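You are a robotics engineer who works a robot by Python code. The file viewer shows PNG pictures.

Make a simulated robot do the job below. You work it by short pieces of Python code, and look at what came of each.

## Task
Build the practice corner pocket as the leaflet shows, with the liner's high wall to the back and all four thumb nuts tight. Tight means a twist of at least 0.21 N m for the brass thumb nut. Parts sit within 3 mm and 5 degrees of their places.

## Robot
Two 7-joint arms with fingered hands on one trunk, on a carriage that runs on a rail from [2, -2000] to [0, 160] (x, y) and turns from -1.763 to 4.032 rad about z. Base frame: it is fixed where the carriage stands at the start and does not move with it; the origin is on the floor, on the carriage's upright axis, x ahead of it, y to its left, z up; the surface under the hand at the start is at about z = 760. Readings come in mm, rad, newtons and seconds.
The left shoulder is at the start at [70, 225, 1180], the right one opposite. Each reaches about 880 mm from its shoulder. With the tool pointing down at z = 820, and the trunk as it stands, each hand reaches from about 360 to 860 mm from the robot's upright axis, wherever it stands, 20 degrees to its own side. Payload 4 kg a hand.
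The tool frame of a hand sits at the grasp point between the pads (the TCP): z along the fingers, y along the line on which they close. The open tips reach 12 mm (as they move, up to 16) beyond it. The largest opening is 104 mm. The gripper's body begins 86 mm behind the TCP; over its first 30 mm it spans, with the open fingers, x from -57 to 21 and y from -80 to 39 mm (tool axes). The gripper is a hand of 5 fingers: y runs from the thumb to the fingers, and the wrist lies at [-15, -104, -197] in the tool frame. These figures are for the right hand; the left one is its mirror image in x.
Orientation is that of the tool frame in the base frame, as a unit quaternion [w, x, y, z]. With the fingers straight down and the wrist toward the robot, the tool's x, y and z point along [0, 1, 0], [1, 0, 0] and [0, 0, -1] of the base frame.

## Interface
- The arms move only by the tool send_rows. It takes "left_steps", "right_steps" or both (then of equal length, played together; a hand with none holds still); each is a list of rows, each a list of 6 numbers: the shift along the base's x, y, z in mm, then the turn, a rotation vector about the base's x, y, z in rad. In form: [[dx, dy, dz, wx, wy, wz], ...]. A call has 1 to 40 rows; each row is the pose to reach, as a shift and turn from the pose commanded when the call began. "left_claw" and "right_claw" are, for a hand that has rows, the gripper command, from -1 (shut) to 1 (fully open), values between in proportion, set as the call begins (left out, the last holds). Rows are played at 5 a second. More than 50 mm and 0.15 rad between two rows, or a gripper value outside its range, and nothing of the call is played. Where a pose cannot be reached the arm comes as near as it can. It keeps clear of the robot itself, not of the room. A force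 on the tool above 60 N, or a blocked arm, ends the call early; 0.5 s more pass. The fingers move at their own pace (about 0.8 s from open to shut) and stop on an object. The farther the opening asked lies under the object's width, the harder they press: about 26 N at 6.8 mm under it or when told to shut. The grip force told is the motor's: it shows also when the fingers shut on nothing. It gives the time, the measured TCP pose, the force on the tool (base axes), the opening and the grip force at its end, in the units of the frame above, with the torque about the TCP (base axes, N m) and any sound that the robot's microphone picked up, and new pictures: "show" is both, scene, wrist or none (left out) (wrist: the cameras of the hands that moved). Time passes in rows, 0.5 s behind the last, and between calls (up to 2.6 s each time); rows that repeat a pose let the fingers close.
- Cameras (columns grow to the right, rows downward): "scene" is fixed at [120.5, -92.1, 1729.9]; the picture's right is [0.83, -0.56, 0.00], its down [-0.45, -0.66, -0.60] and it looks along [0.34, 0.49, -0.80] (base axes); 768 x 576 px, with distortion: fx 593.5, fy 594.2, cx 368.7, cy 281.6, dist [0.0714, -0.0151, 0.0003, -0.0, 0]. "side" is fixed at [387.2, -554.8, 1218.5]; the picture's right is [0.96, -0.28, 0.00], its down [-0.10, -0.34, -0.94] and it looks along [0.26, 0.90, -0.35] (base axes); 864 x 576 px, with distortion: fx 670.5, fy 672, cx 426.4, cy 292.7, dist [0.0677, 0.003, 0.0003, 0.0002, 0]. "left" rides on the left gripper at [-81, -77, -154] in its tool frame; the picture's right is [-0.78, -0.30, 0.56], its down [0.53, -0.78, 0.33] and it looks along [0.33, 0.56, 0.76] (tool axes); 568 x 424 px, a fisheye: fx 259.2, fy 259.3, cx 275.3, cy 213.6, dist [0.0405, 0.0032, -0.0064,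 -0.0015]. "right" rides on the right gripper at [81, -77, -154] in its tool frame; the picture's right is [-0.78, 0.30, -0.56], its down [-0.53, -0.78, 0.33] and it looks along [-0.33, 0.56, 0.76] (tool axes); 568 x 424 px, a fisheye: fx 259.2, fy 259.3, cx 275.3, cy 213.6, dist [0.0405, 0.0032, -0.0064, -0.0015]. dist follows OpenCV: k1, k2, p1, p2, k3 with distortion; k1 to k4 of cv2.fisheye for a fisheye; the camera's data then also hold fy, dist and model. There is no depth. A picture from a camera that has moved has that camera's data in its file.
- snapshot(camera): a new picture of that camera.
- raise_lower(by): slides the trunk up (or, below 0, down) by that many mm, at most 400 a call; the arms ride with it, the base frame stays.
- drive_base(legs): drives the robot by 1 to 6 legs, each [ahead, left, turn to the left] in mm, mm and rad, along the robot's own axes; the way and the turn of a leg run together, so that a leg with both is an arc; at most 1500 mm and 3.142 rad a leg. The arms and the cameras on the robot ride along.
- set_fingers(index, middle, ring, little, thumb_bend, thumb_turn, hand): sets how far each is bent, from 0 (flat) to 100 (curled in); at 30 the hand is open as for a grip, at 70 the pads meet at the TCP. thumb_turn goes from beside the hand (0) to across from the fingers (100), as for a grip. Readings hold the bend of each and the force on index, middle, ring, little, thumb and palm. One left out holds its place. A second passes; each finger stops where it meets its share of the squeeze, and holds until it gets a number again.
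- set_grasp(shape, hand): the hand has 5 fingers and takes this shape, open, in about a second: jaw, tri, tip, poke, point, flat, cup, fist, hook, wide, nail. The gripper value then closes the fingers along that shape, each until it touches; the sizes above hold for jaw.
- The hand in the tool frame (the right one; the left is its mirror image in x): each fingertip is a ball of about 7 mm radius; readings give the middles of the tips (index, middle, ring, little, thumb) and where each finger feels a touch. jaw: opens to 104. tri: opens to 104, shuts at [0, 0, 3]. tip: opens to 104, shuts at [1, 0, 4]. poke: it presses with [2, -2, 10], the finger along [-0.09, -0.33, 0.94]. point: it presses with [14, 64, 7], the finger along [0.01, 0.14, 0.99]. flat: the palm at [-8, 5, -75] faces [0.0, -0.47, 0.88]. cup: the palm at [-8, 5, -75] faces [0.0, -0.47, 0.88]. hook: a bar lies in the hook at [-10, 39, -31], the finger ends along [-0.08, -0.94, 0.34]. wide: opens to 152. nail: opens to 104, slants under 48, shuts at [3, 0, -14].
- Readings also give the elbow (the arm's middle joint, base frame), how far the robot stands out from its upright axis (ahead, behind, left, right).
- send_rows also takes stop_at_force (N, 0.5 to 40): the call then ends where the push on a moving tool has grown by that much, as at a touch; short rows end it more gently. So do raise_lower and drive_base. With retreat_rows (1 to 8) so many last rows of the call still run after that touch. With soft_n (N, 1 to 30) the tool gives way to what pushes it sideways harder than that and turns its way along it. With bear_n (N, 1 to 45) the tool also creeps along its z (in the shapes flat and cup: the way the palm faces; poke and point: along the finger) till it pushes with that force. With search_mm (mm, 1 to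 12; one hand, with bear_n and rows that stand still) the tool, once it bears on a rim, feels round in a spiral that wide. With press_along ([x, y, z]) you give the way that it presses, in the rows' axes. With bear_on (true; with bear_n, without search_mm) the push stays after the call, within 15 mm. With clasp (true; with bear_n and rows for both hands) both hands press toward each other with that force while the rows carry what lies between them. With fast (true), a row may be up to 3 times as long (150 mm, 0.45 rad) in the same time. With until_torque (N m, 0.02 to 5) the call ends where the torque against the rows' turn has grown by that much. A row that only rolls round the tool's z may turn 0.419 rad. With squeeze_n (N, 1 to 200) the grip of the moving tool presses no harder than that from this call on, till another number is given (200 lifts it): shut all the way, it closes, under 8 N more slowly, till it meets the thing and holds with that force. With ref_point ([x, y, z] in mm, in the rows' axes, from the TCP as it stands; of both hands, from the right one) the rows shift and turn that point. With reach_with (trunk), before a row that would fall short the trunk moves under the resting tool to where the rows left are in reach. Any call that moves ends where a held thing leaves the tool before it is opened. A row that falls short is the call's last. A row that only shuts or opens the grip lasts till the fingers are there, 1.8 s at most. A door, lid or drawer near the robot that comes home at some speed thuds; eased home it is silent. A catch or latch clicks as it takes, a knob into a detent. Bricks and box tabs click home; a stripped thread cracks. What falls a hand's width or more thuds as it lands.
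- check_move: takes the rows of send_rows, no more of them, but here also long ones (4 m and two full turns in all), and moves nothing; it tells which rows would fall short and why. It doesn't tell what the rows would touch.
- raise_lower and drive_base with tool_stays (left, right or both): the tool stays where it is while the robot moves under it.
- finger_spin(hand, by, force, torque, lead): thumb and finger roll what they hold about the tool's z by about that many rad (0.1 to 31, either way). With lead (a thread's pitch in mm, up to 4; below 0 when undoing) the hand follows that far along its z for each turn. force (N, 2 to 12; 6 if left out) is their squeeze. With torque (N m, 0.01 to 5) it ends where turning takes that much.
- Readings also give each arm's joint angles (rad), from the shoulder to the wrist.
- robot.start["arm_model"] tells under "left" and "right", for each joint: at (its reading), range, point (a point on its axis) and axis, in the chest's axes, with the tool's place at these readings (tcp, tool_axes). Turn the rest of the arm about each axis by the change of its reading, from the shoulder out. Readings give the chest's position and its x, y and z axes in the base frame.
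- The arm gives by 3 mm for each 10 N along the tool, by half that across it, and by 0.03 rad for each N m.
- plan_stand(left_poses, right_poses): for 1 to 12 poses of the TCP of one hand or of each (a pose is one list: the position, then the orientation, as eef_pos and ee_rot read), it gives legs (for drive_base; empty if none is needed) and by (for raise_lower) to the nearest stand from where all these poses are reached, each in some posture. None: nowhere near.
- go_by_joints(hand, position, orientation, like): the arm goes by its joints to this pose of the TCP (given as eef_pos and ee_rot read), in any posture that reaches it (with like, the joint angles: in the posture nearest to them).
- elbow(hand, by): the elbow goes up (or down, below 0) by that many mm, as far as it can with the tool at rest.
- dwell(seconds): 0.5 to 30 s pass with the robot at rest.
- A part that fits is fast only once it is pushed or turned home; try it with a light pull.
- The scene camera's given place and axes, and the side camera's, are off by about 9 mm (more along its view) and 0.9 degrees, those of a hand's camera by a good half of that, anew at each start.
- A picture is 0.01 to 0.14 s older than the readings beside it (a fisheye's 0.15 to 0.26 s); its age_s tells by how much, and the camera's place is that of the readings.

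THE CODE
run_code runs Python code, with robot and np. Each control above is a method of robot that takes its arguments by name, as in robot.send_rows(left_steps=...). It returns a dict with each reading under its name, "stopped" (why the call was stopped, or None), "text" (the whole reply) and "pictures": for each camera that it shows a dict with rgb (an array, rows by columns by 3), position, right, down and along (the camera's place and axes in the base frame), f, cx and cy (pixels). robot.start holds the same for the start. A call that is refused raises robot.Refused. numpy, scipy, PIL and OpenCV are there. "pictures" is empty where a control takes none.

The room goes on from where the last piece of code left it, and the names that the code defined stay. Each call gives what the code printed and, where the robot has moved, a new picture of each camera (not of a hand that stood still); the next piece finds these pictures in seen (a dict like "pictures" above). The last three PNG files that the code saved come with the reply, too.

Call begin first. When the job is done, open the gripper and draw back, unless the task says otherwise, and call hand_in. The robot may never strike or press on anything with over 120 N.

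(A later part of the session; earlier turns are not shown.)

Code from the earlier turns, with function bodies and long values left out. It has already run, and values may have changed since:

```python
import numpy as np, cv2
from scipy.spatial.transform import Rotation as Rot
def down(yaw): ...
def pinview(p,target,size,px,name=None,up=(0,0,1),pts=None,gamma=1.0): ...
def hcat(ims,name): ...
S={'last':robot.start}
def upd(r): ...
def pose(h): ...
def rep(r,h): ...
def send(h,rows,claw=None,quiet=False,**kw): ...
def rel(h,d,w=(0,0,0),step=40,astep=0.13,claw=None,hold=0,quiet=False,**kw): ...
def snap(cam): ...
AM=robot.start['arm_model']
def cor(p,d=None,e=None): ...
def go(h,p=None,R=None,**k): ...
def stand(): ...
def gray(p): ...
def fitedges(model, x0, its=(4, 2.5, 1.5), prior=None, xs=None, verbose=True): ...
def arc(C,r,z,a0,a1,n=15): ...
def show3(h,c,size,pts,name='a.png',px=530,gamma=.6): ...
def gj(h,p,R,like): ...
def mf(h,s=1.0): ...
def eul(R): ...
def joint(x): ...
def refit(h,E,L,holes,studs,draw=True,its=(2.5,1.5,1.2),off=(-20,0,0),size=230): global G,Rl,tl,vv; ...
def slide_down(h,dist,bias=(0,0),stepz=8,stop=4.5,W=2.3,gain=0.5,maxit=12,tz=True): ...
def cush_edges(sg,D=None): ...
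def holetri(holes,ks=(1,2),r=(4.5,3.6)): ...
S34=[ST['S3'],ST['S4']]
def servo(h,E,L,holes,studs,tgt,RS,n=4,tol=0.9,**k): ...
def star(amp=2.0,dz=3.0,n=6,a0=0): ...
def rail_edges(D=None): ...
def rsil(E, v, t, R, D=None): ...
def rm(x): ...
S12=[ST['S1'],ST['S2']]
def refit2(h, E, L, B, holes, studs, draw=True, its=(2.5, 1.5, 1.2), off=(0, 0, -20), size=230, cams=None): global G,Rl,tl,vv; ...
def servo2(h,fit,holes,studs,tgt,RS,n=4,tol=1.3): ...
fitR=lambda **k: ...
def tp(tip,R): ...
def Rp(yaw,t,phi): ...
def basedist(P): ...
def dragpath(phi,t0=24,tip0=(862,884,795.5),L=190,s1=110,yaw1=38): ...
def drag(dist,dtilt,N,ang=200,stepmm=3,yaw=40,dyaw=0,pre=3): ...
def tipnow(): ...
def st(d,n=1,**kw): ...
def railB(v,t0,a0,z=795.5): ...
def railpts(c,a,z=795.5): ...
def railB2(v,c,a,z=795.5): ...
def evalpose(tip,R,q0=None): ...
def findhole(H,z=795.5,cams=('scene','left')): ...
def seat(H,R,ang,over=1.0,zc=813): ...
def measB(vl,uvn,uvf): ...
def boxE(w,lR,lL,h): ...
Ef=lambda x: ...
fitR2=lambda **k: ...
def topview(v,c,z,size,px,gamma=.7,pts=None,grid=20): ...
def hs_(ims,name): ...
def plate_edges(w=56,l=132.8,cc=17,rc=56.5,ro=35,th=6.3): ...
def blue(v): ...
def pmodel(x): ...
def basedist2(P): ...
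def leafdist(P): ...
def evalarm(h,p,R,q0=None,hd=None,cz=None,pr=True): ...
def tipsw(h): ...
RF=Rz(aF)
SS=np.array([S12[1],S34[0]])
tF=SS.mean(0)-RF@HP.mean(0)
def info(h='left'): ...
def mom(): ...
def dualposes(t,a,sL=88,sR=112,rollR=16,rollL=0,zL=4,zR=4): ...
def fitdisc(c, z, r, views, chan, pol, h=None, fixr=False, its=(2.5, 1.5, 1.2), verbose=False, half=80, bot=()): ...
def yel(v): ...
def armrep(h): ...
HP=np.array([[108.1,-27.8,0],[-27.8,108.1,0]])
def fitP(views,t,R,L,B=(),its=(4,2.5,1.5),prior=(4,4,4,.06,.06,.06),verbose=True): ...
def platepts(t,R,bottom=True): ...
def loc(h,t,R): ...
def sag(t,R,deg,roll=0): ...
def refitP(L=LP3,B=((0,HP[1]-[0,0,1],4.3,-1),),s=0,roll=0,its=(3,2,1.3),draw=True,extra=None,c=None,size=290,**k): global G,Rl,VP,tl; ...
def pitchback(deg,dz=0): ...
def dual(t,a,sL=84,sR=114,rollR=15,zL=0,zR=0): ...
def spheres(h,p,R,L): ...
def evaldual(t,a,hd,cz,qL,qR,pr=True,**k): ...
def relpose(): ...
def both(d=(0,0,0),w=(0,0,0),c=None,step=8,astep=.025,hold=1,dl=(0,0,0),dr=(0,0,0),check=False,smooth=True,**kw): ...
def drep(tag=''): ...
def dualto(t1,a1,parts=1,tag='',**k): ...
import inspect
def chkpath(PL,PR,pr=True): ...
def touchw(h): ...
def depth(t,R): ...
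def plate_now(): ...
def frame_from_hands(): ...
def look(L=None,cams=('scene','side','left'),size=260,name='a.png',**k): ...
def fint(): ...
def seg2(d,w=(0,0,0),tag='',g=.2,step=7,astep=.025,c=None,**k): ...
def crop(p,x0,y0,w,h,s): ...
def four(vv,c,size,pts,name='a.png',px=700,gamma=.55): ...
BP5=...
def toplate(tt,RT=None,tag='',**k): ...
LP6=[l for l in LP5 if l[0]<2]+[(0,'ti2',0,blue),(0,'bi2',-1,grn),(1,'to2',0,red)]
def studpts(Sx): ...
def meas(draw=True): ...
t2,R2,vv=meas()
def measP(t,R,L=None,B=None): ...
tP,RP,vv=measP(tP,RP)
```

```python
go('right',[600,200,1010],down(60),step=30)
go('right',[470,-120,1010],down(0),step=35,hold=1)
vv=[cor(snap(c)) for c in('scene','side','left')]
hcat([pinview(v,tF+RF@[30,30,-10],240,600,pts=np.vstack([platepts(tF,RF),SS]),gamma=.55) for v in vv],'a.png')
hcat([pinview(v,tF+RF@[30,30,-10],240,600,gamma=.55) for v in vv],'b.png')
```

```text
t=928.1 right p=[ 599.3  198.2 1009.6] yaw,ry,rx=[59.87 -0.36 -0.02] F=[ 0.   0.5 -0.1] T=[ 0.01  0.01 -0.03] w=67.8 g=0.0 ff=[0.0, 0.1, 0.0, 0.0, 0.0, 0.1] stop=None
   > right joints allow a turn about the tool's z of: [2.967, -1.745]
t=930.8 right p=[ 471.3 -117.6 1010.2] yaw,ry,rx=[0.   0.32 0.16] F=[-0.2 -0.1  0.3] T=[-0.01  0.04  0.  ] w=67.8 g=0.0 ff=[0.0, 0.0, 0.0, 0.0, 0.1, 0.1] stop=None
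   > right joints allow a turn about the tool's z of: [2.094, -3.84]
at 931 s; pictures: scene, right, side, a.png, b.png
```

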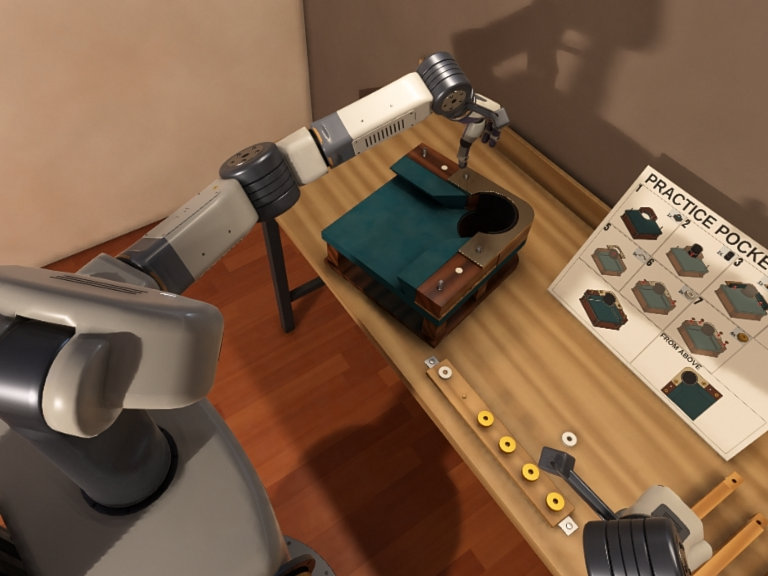

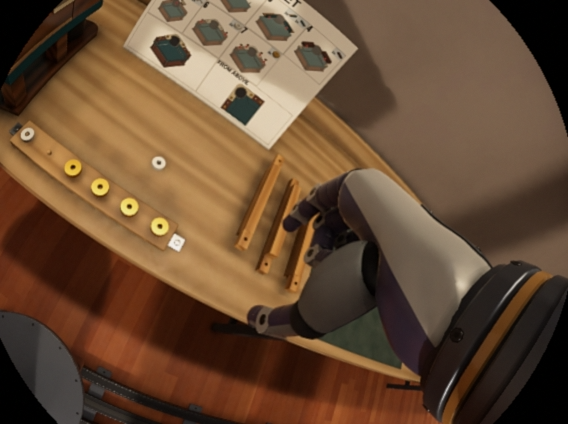

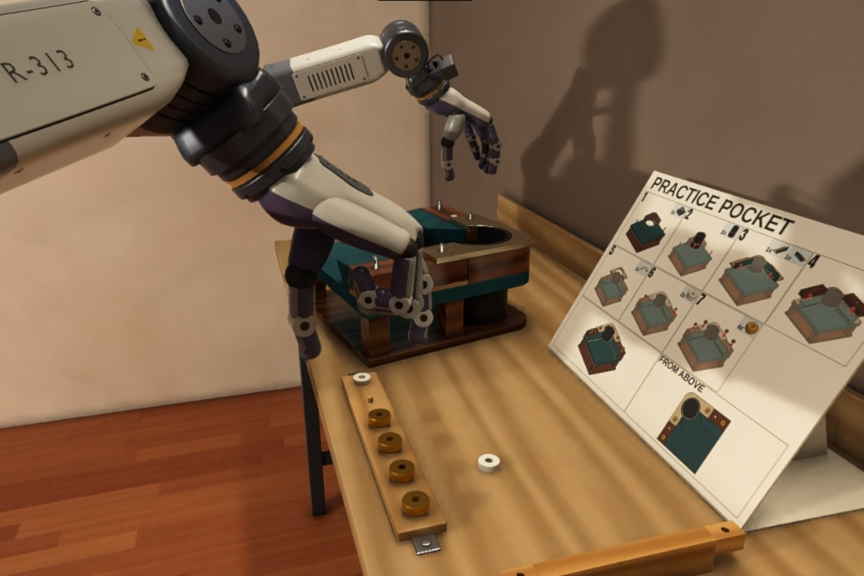

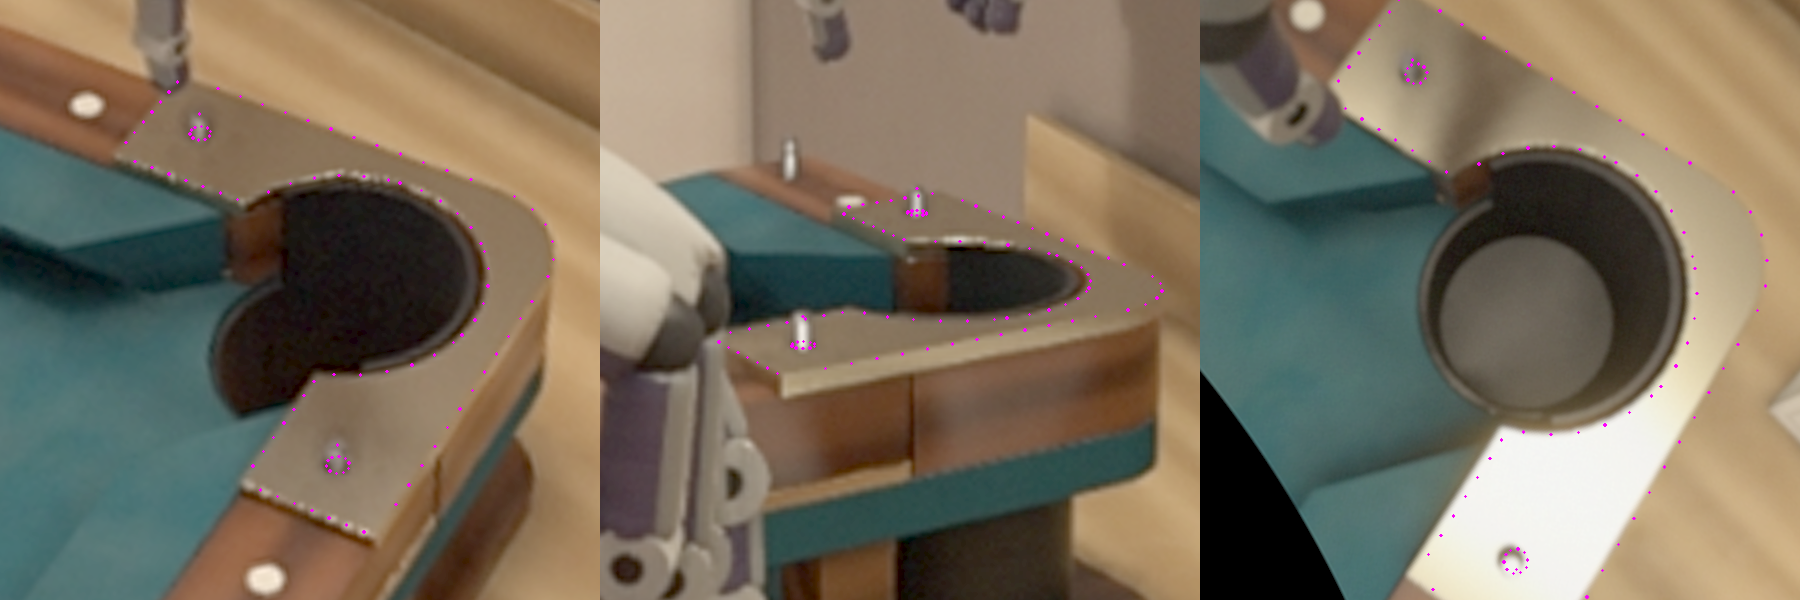

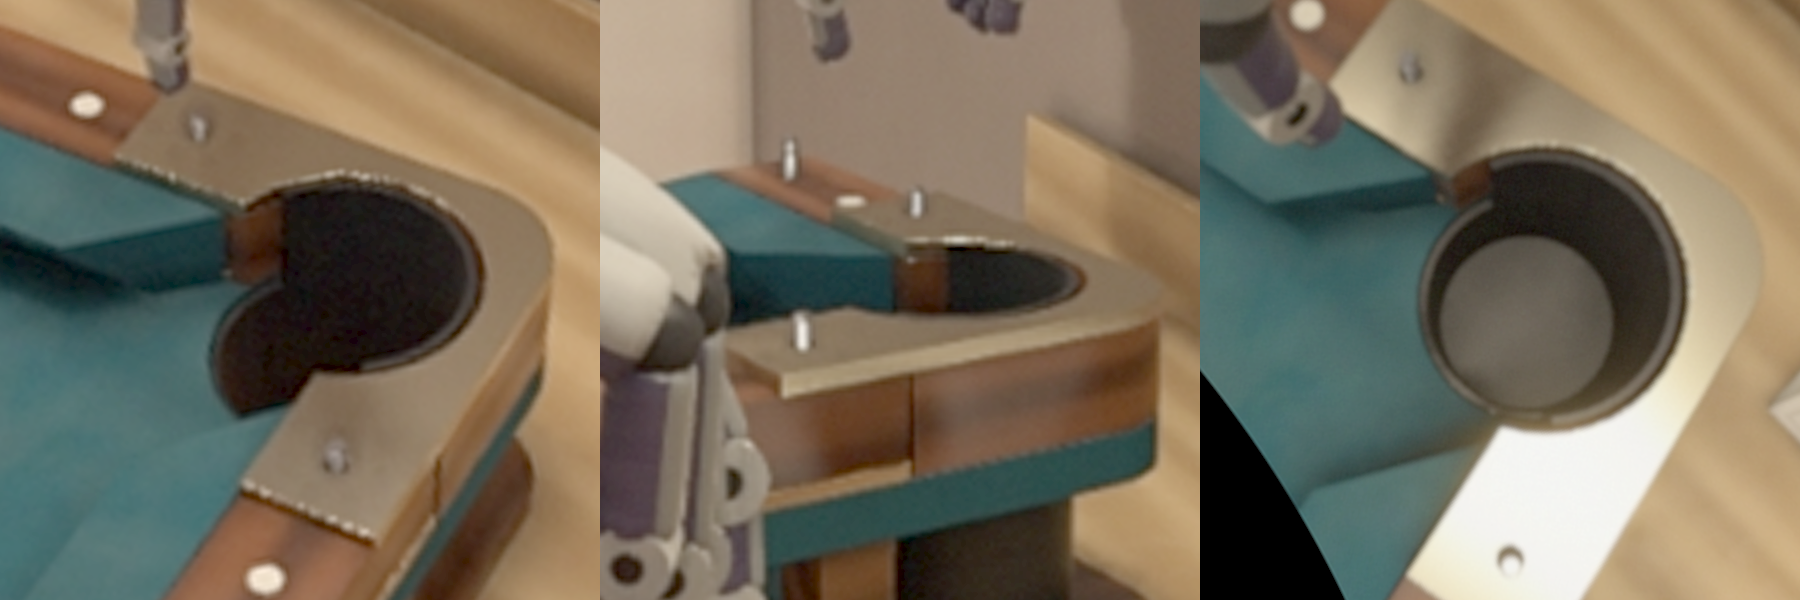

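```python
STUD={1:np.array([761.4,629.3]),2:SS[0,:2].copy(),3:SS[1,:2].copy(),4:np.array([574.2,336.9])}
print(S12,S34); print(np.array(AM['left']['range']))
rg=np.array(AM['left']['range'])
def marg(q): return np.minimum(q-rg[:,0],rg[:,1]-q).min()
q0=np.array(S['last']['left_joint angles']); print(q0)
for hd in(-.57,-.3):
  print('heading',hd)
  for k in(1,2,3,4):
    o=[]
    for yaw in(-45,-30,-15,0,15,30,45,60,75):
        q,e,L=evalarm('left',np.r_[STUD[k],915],down(yaw),q0,hd,1170,False); o.append('%d:%s'%(yaw,'X' if e>1 else '%.2f/%.1f'%(marg(q),q[3])))
    print(k,' '.join(o))
  for nm,p in(('W1',[530,245,765]),('W2',[628,31,753]),('N1',[530,135,780]),('N4',[530,-30,780])):
    o=[]
    for yaw in(-60,-45,-30,-15,0,15):
        q,e,L=evalarm('left',np.array(p,float),down(yaw),q0,hd,1170,False); o.append('%d:%s'%(yaw,'X' if e>1 else '%.2f/%.1f/%.0f'%(marg(q),q[3],basedist2(np.linspace(L[3],L[5],12)).min())))
    print(nm,' '.join(o))
```

```text
[array([761.43, 629.32, 920.  ]), array([784.99, 521.88, 920.  ])] [array([681.62, 360.42, 920.  ]), array([574.17, 336.85, 920.  ])]
[[-1.15  2.97]
 [-0.4   2.57]
 [-2.57  2.57]
 [ 0.03  2.51]
 [-2.86  2.86]
 [-2.01  2.01]
 [-3.    3.  ]]
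[ 1.46  0.37 -1.    0.76  0.85 -1.2   0.42]
heading -0.57
1 -45:0.27/0.3 -30:0.61/0.7 -15:0.62/0.9 0:0.64/1.1 15:0.63/1.2 30:0.88/1.2 45:0.93/1.2 60:0.77/1.2 75:0.59/1.1
2 -45:0.79/0.8 -30:0.65/1.0 -15:0.67/1.2 0:0.66/1.3 15:0.97/1.3 30:0.95/1.4 45:0.76/1.3 60:0.57/1.3 75:0.39/1.1
3 -45:0.80/1.7 -30:0.70/1.8 -15:0.62/1.9 0:0.57/1.9 15:0.56/2.0 30:0.58/1.9 45:0.37/1.9 60:0.18/1.8 75:0.03/1.7
4 -45:0.38/2.1 -30:0.29/2.2 -15:0.22/2.3 0:0.18/2.3 15:0.17/2.3 30:0.20/2.3 45:0.23/2.3 60:0.07/2.2 75:0.03/2.1
W1 -60:0.45/2.1/77 -45:0.38/2.1/96 -30:0.32/2.2/116 -15:0.29/2.2/133 0:0.28/2.2/145 15:0.30/2.2/150
W2 -60:0.96/1.6/88 -45:0.89/1.6/90 -30:0.86/1.7/95 -15:0.75/1.6/100 0:0.56/1.6/104 15:0.39/1.5/108
N1 -60:0.45/2.1/114 -45:0.39/2.1/131 -30:0.35/2.2/145 -15:0.35/2.2/146 0:0.37/2.1/136 15:0.22/2.1/124
N4 -60:0.70/1.8/116 -45:0.67/1.8/109 -30:0.66/1.9/108 -15:0.46/1.8/110 0:0.28/1.8/117 15:0.12/1.7/128
heading -0.3
1 -45:X -30:0.52/0.6 -15:0.79/0.8 0:0.94/1.0 15:1.03/1.1 30:0.93/1.1 45:0.77/1.1 60:0.61/1.0 75:0.48/0.9
2 -45:0.56/0.6 -30:0.82/0.9 -15:0.98/1.0 0:1.01/1.1 15:0.92/1.2 30:0.77/1.2 45:0.61/1.1 60:0.47/1.0 75:0.36/0.9
3 -45:0.95/1.6 -30:0.85/1.7 -15:0.78/1.7 0:0.74/1.8 15:0.60/1.8 30:0.39/1.7 45:0.20/1.7 60:0.03/1.6 75:0.03/1.5
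4 -45:0.50/2.0 -30:0.42/2.1 -15:0.36/2.2 0:0.33/2.2 15:0.34/2.2 30:0.22/2.1 45:0.03/2.1 60:0.03/2.0 75:0.03/1.9
W1 -60:0.60/1.9/77 -45:0.52/2.0/96 -30:0.47/2.0/116 -15:0.44/2.1/133 0:0.44/2.1/145 15:0.41/2.0/152
W2 -60:0.84/1.3/90 -45:0.83/1.4/99 -30:0.79/1.4/110 -15:0.74/1.4/122 0:0.64/1.3/133 15:0.49/1.2/144
N1 -60:0.64/1.9/112 -45:0.58/1.9/130 -30:0.54/2.0/146 -15:0.54/2.0/154 0:0.42/1.9/155 15:0.23/1.9/154
N4 -60:0.79/1.6/137 -45:0.75/1.6/141 -30:0.69/1.6/146 -15:0.55/1.6/153 0:0.38/1.5/162 15:0.24/1.4/173
at 931 s; pictures: none, as the robot has not moved
```

```python
go('left',[570,440,1000],down(5),step=35)
r=upd(robot.drive_base(legs=[[0,0,-.3-S['last']['robot x, y, heading'][2]]])); print(r['stopped'],r['robot x, y, heading'],stand())
r=upd(robot.raise_lower(by=float(1172-stand()[0][2])))
r=upd(robot.set_grasp(shape='nail',hand='left')); rep(r,'left'); armrep('left')
r=send('left',[[0]*6]*3,claw=-.33,squeeze_n=200); info('left')
vv=[cor(snap(c)) for c in('scene','side','left')]
w2=fitdisc([628.5,31],768.6,11.5,vv[:2],blue,-1,8,bot=(1,),verbose=True)
w1=fitdisc([530,245],780,11.5,vv[:2],blue,-1,8,bot=(1,),verbose=True)
def circ(c,r,z,n=16): return arc(c,r,z,0,360,n)[0]
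ims=[pinview(v,w[:3],60,300,pts=circ(w[:2],w[3],w[2]),gamma=.7) for w in(w1,w2) for v in vv]; hcat(ims,'a.png')
```

```text
t=932.6 left p=[ 568.9  440.4 1000.5] yaw,ry,rx=[ 5.11 -0.08 -0.08] F=[-1.   0.6  0.1] T=[-0.04 -0.02  0.04] w=65.3 g=0.1 ff=[0.0, 0.1, 0.0, 0.0, 0.0, 0.1] stop=None
   > left joints allow a turn about the tool's z of: [3.316, -2.618]
None [3.5, 155.2, -0.3] (array([   0.7,  159.4, 1143.8]), np.float64(-0.30227044562200733))
t=936.3 left p=[ 632.5  187.4 1028.6] yaw,ry,rx=[-18.64  -0.04   0.25] F=[-0.3 -0.2 -0.2] T=[-0.01 -0.01 -0.02] w=95.9 g=0.0 ff=[0.0, 0.0, 0.0, 0.0, 0.0, 0.0] stop=None
   q [1.218, 0.805, -0.934, 1.861, 0.929, -1.571, 0.813] elbow [429.5, 508.5, 1097.0] arm-base 234 chest [   0.9  160.  1170.7]
t=938.4 left p=[ 632.5  187.4 1028.5] yaw,ry,rx=[-18.64  -0.04   0.25] F=[-0.7  0.2 -0.7] T=[-0.03 -0.01  0.05] w=34.7 g=0.0 ff=[0.0, 0.0, 0.0, 0.0, 0.1, 0.0] stop=None
   > left joints allow a turn about the tool's z of: [3.316, -2.618]
   tips [-2.0, 24.5, -14.4] [-2.0, -24.9, -14.2] touch []
fit [632.4   32.8  768.53  11.81   7.07] n 56 med 0.08 [(18, -0.04), (18, 0.03), (15, 0.12)]
fit [530.03 244.6  780.78  11.52   7.57] n 52 med 0.06 [(18, 0.01), (18, -0.01), (11, 0.09)]
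at 938 s; pictures: scene, right, left, side, a.png
```

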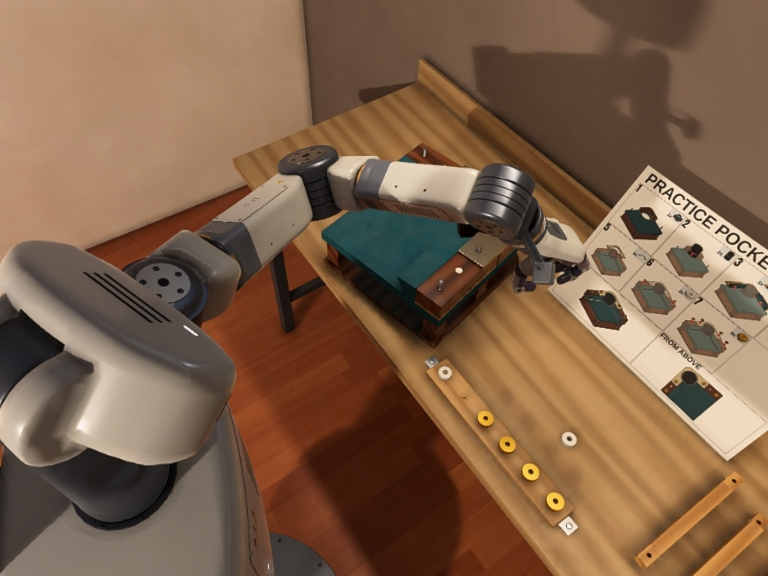

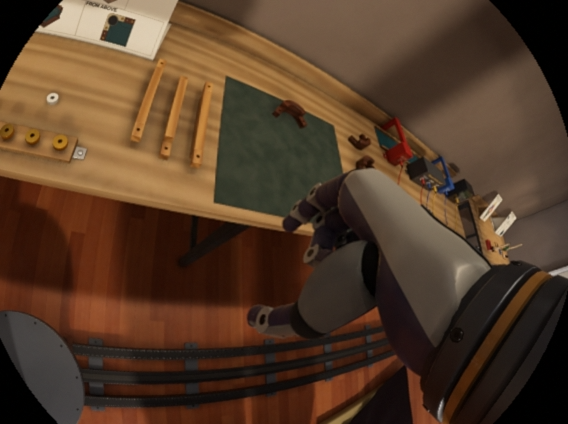

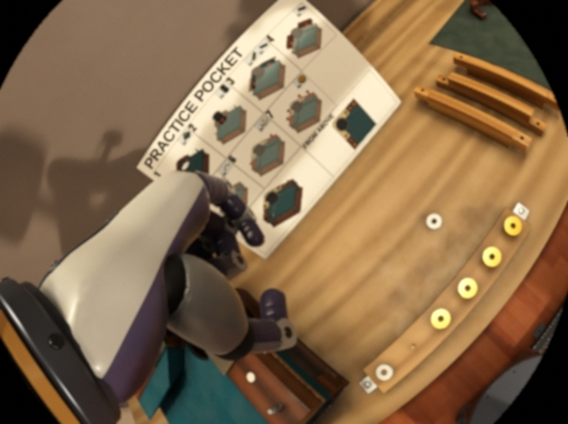

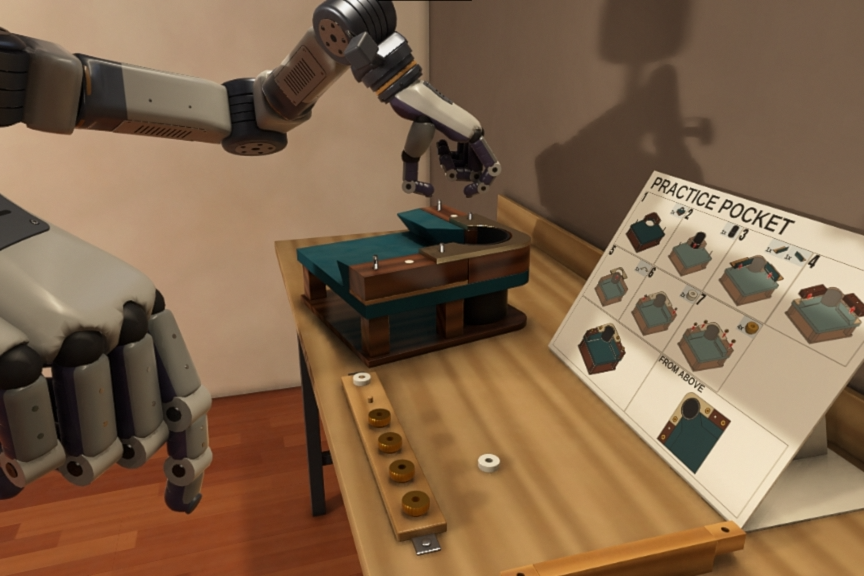

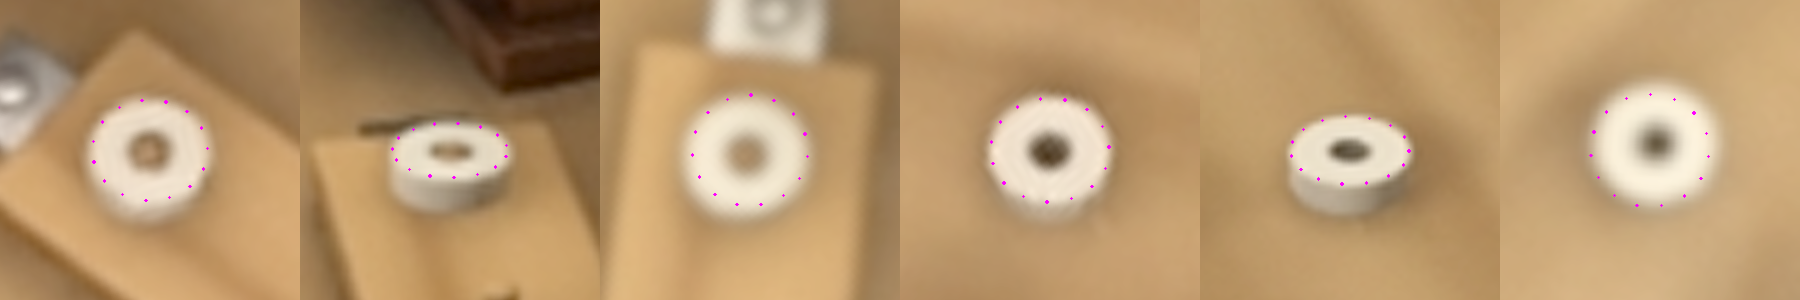

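```python
Rw=down(-15); c=w2[:2]
def over(c,z,R,off=2.0): return np.r_[c[:2],z]+R@[off,0,0]
go('left',over(c,880,Rw),Rw,step=30)
go('left',over(c,768,Rw),Rw,step=20,hold=2); armrep('left'); info('left')
vv=show3('left',np.r_[c,768],90,np.vstack([circ(c,11.6,768.5),tipsw('left')[[0,4]]]))
print(tipsw('left')[[0,4]].mean(0))
```

```text
t=940.5 left p=[634.9  35.2 879.8] yaw,ry,rx=[-15.37  -0.18  -0.14] F=[-0.3  0.2 -0.3] T=[-0.01  0.03 -0.03] w=34.7 g=0.0 ff=[0.0, 0.0, 0.0, 0.0, 0.0, 0.0] stop=None
   > left joints allow a turn about the tool's z of: [2.269, -1.92]
t=942.4 left p=[632.3  32.6 767.8] yaw,ry,rx=[-14.79   0.     0.  ] F=[ 0.1  0.2 -0.4] T=[-0.02  0.01 -0.01] w=34.7 g=0.0 ff=[0.0, 0.0, 0.0, 0.0, 0.0, 0.0] stop=None
   > left joints allow a turn about the tool's z of: [1.92, -1.571]
   q [0.93, 0.36, -1.227, 1.401, 0.407, -1.213, 1.1] elbow [418.2, 374.0, 981.5] arm-base 124 chest [  -0.9  158.8 1172.2]
   tips [-2.0, 24.5, -14.4] [-2.0, -24.9, -14.2] touch []
[631.6   30.72 782.1 ]
at 942 s; pictures: scene, left, side, a.png
```

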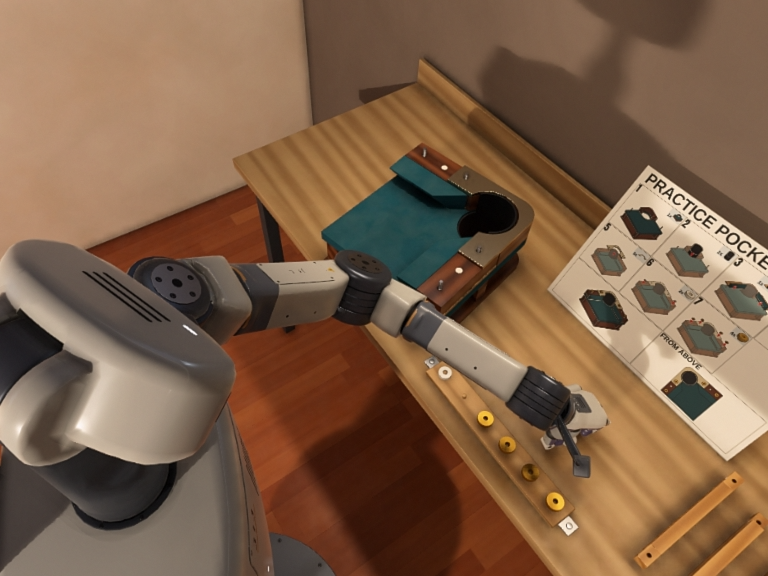

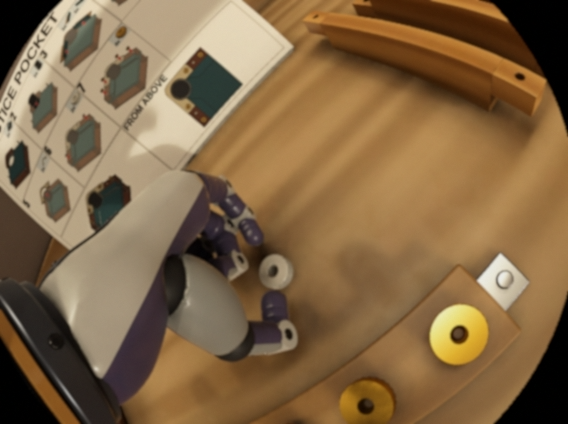

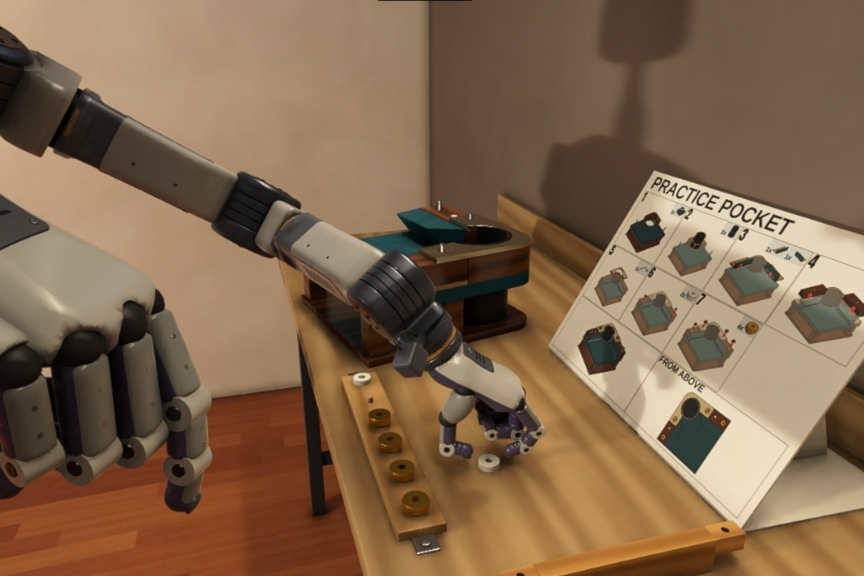

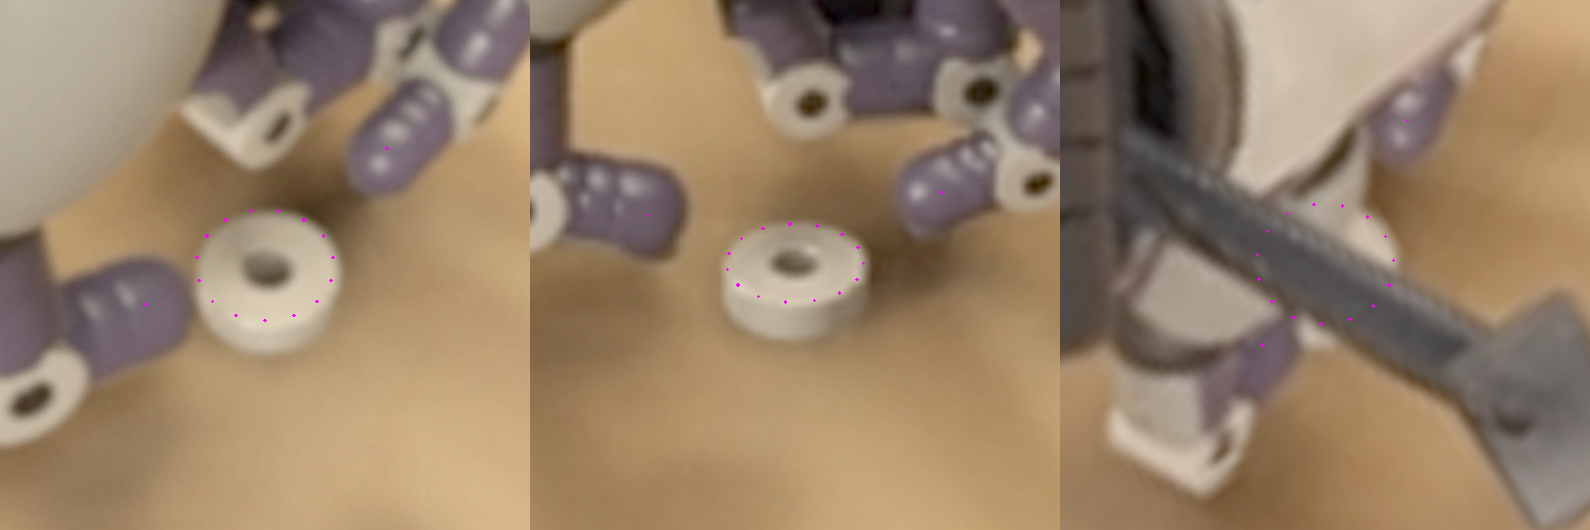

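```python
def disc_tool(c,z,r,h=8,chan=blue,pol=-1,cam='left',fixz=.3,draw=None,bot=True):
    v=cor(snap(cam))
    a=np.degrees(np.arctan2(c[1]-v['position'][1],c[0]-v['position'][0]))
    def m(x):
        out=[(v,*arc(x[:2],x[3],x[2],a-85,a+85,18),pol,chan(v))]
        if bot: out.append((v,*arc(x[:2],x[3],x[2]-h,a+180-80,a+180+80,18),pol,chan(v)))
        return out
    x=fitedges(m,np.r_[c[:2],z,r],its=(4,2.5,1.5),prior=[5,5,fixz,1],verbose=True)
    p,R=pose(cam); q=R.T@(x[:3]-p); print('  disc in tool',q.round(1),'r %.1f'%x[3])
    return x,q,v
r=rel('left',[0,.7,-9],step=5,hold=0,quiet=True)
r=rel('left',[0,0,-9],step=.8,stop_at_force=2); r=send('left',[[0]*6]*2); info('left')
x,q,v=disc_tool(c,768.5,11.7)
```

```text
t=946.0 left p=[633.4  34.3 754.1] yaw,ry,rx=[-14.79  -0.16   0.02] F=[-0.5  0.3  1.3] T=[-0.05 -0.06  0.  ] w=34.3 g=0.0 ff=[1.4, 0.1, 0.0, 0.0, 0.0, 0.0] stop=stopped in row 12 (left hand): the force on the tool changed by as much as was asked; the commanded pose now lies on the row's line, as far along as the tool got
   > left joints allow a turn about the tool's z of: [1.92, -1.571]
   > stopped in row 12 (left hand): the force on the tool changed by as much as was asked; the commanded pose now lies on the row's line, as far along as the tool got
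t=946.7 left p=[632.9  34.4 754.1] yaw,ry,rx=[-14.7    0.34   0.12] F=[ 0.8 -1.   1.4] T=[-0.03 -0.06 -0.02] w=34.8 g=0.1 ff=[1.6, 0.0, 0.0, 0.0, 0.0, 0.0] stop=None
   > left joints allow a turn about the tool's z of: [1.92, -1.571]
   tips [-2.7, 25.4, -14.3] [-2.0, -24.9, -14.2] touch [[-4.4, 21.4, -6.4]]
fit [632.14  32.78 768.49  11.74] n 34 med 0.11 [(18, 0.06), (12, 0.09)]
  disc in tool [ -1.7  -0.4 -14.4] r 11.7
at 947 s; pictures: scene, left, side
```

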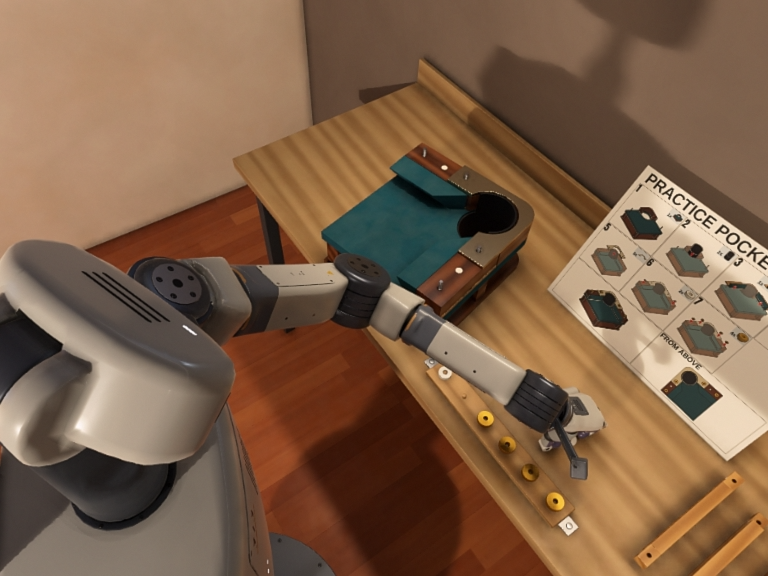

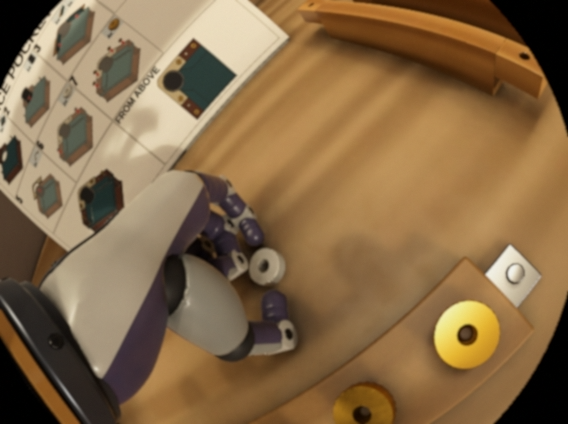

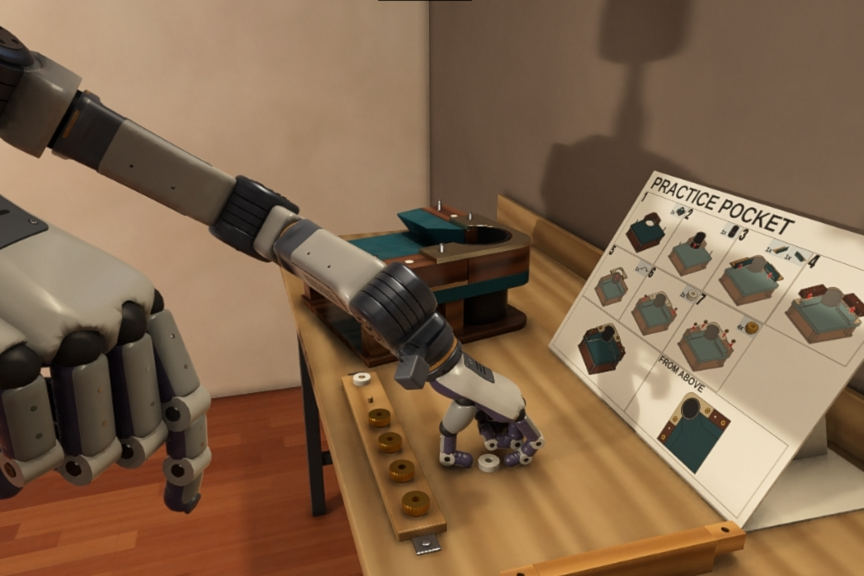

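```python
r=send('left',[[0]*6]*2,bear_n=3)
r=send('left',[[0]*6]*6,claw=-1,squeeze_n=5,bear_n=3); info('left')
r=rel('left',[0,0,32],step=8,hold=2); info('left')
p,R=pose('left'); cw=p+R@[-1.7,0,-14.5]
vv=show3('left',cw,70,np.vstack([circ(cw,11.7,cw[2]),tipsw('left')[[0,4]]]))
```

```text
t=947.3 left p=[633.6  33.8 753.3] yaw,ry,rx=[-14.7    0.34   0.12] F=[-0.6  0.1  2.1] T=[-0.08 -0.06  0.05] w=35.6 g=0.0 ff=[2.6, 0.0, 0.0, 0.0, 0.0, 0.1] stop=None
   > left joints allow a turn about the tool's z of: [1.92, -1.571]
t=949.7 left p=[633.6  34.2 753. ] yaw,ry,rx=[-14.54   0.25   0.05] F=[0.1 1.4 3.1] T=[-0.01 -0.05  0.02] w=19.0 g=4.6 ff=[7.5, 0.0, 0.0, 0.0, 5.8, 0.1] stop=None
   > left joints allow a turn about the tool's z of: [1.92, -1.571]
   tips [-2.7, 16.0, -14.4] [-3.0, -17.8, -15.3] touch [[-3.0, 13.0, -10.8], [-1.9, -12.1, -14.4]]
t=951.0 left p=[632.1  35.5 783.3] yaw,ry,rx=[-14.7    0.34   0.12] F=[ 0.8 -0.8  0.3] T=[-0.01  0.02 -0.03] w=18.8 g=5.2 ff=[4.6, 0.0, 0.0, 0.0, 4.5, 0.0] stop=None
   > left joints allow a turn about the tool's z of: [1.92, -1.571]
   tips [-2.7, 16.0, -14.4] [-3.0, -17.8, -15.3] touch [[-3.1, 10.8, -13.0], [-3.1, -11.1, -15.2]]
at 951 s; pictures: scene, left, side, a.png
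```

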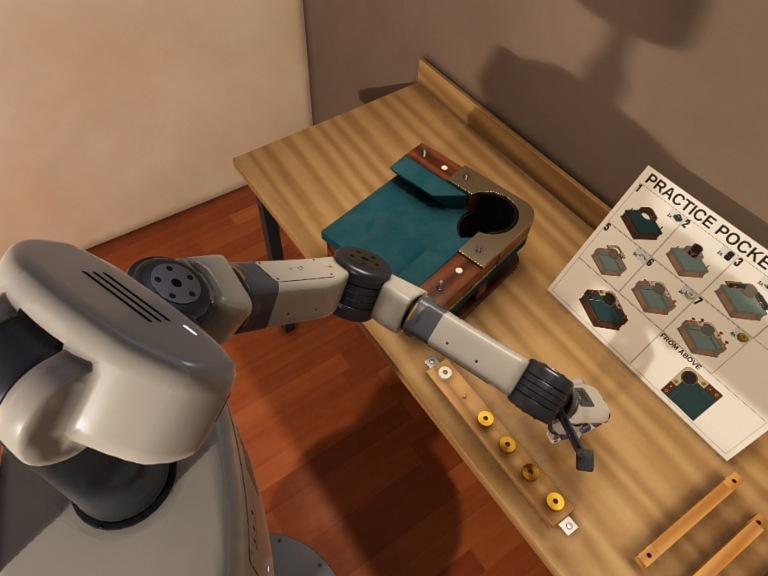

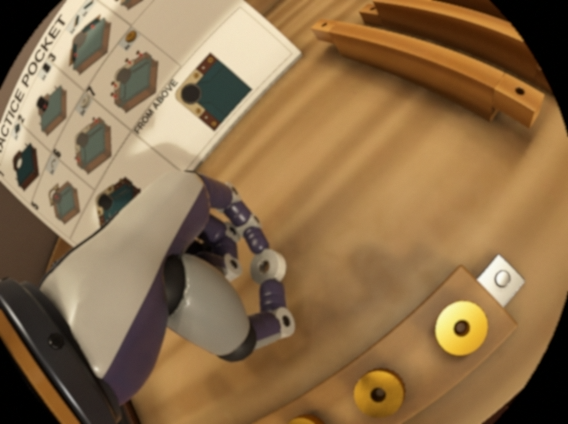

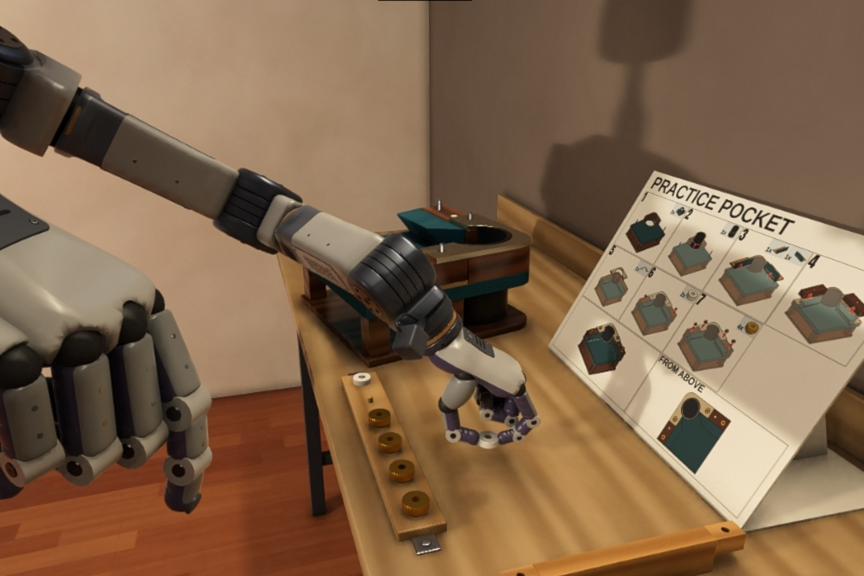

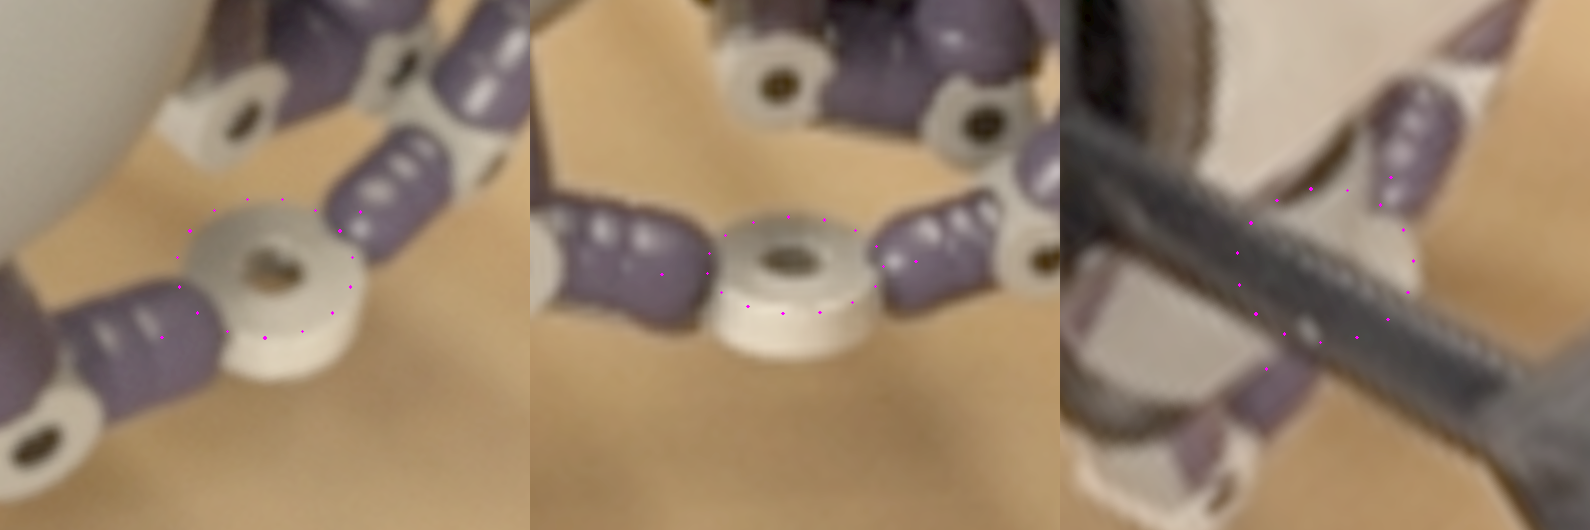

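```python
def ring(c,Q,r,dz,angs):
    a=np.radians(angs); o=np.c_[np.cos(a),np.sin(a),0*a]; t=np.c_[-np.sin(a),np.cos(a),0*a]
    return (r*o+[0,0,dz])@Q.T+c,t@Q.T,o@Q.T
def fitheld(vs,c,Q,r,h,chan,pol,pinch,hole=None,its=(3,2,1.3),prior=(3,3,3,.15,.15),gap=38,verbose=True):
    # separate small offset for hand camera (pose reading noise)
    def un(x): return x[:3],Rot.from_rotvec([x[3],x[4],0]).as_matrix()@Q
    def m(x):
        cc,QQ=un(x); out=[]
        for v in vs:
            a=np.degrees(np.arctan2(c[1]-v['position'][1],c[0]-v['position'][0])); o=x[5:8] if v['cam'] in('left','right') else 0
            for dz,a0,span in((0,a,85),(-h,a+180,80)):
                A=np.linspace(a0-span,a0+span,22)
                if pinch is not None: A=A[np.abs((A-pinch+90)%180-90)>gap]
                out.append((v,*ring(cc+o,QQ,r,dz,A),pol,chan(v)))
            if hole and v['cam'] in('left','right'): out.append((v,*ring(cc+o,QQ,hole,0,np.linspace(a+180-100,a+180+100,12)),1,chan(v)))
        return out
    x=fitedges(m,np.r_[c,0,0,0,0,0],its=its,prior=list(prior)+[1,1,1],verbose=verbose); cc,QQ=un(x)
    return cc,QQ,x[5:8]
def drawheld(vs,c,Q,r,h,o=0,hole=4,size=60,name='a.png',extra=None):
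    ims=[]
    for v in vs:
        cc=c+(o if v['cam'] in('left','right') else 0); A=np.arange(0,360,20)
        pts=np.vstack([ring(cc,Q,r,0,A)[0],ring(cc,Q,r,-h,A)[0],ring(cc,Q,hole,0,A[::2])[0]]+([] if extra is None else [extra]))
        ims.append(pinview(v,c-[0,0,h/2],size,530,pts=pts,gamma=.6))
    hcat(ims,name)
c1,Q1,o=fitheld(vv[:2],cw,np.eye(3),11.7,7.8,blue,-1,-15,hole=4)
p,R=pose('left'); print('tool',R.T@(c1+o-p),R.T@Q1[:,2], 'tilt',np.degrees(np.arccos(Q1[2,2])))
drawheld(vv[:2],c1,Q1,11.7,7.8,o)
```

```text
fit [631.02  34.05 797.58  -0.14   0.09   0.54  -1.47  -0.26] n 63 med 0.18 [(5, -0.36), (13, 0.17), (12, -0.08), (11, 0.23), (14, 0.14)]
tool [ -2.93   0.14 -14.03] [ 0.16  0.05 -0.99] tilt 9.478027344122303
at 951 s; pictures: a.png
```

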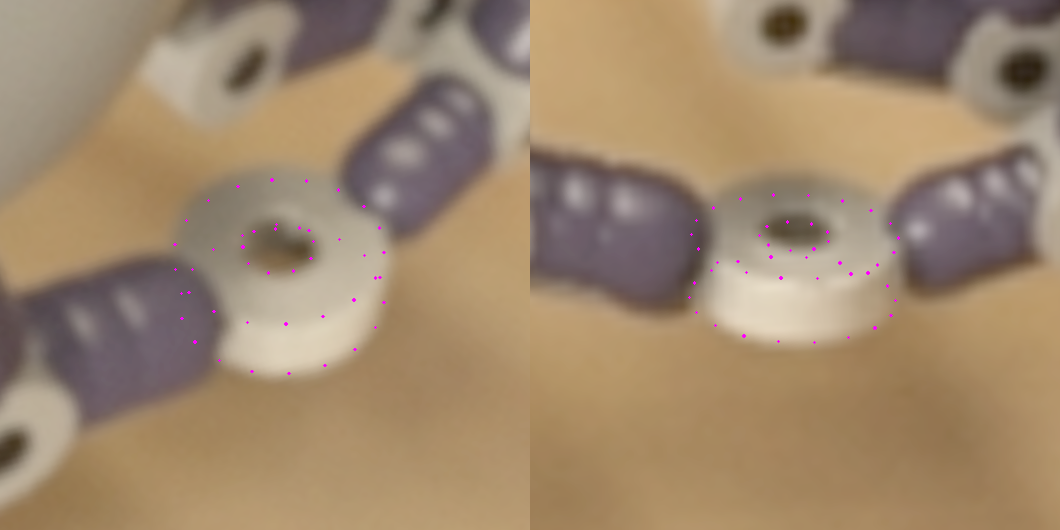

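```python
def wht(v):
    a=v['rgb'].astype(np.float32)+2; return (200*a[...,2]/a[...,0]).astype(np.float32)
def fitheld(vs,c,Q,r,h,chan,pol,pinch,hole=None,its=(3,2,1.3),prior=(3,3,3,.15,.15),gap=38,verbose=True,hchan=gray):
    def un(x): return x[:3],Rot.from_rotvec([x[3],x[4],0]).as_matrix()@Q
    def m(x):
        cc,QQ=un(x); out=[]
        for v in vs:
            a=np.degrees(np.arctan2(c[1]-v['position'][1],c[0]-v['position'][0])); o=x[5:8] if v['cam'] in('left','right') else 0
            for dz,a0,span in((0,a,85),(-h,a+180,80)):
                A=np.linspace(a0-span,a0+span,22)
                if pinch is not None: A=A[np.abs((A-pinch+90)%180-90)>gap]
                out.append((v,*ring(cc+o,QQ,r,dz,A),pol,chan(v)))
            if hole and v['cam'] in('left','right'): out.append((v,*ring(cc+o,QQ,hole,0,np.linspace(0,330,12)),1,hchan(v)))
        return out
    x=fitedges(m,np.r_[c,0,0,0,0,0],its=its,prior=list(prior)+[1,1,1],verbose=verbose); cc,QQ=un(x)
    return cc,QQ,x[5:8]
c1,Q1,o=fitheld(vv[:2],cw,np.eye(3),11.7,7.8,wht,-1,-15,hole=4)
p,R=pose('left'); print('tool',R.T@(c1+o-p),R.T@Q1[:,2], 'tilt',np.degrees(np.arccos(Q1[2,2])))
drawheld(vv[:2],c1,Q1,11.7,7.8,o)
```

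```text
fit [630.12  31.47 799.83  -0.06   0.03  -0.37  -0.3    0.68] n 72 med 0.12 [(13, -0.09), (13, 0.0), (11, 0.17), (13, 0.14), (14, 0.1)]
tool [ -4.75  -1.28 -17.21] [ 0.07  0.01 -1.  ] tilt 3.805885983496497
at 951 s; pictures: a.png
```

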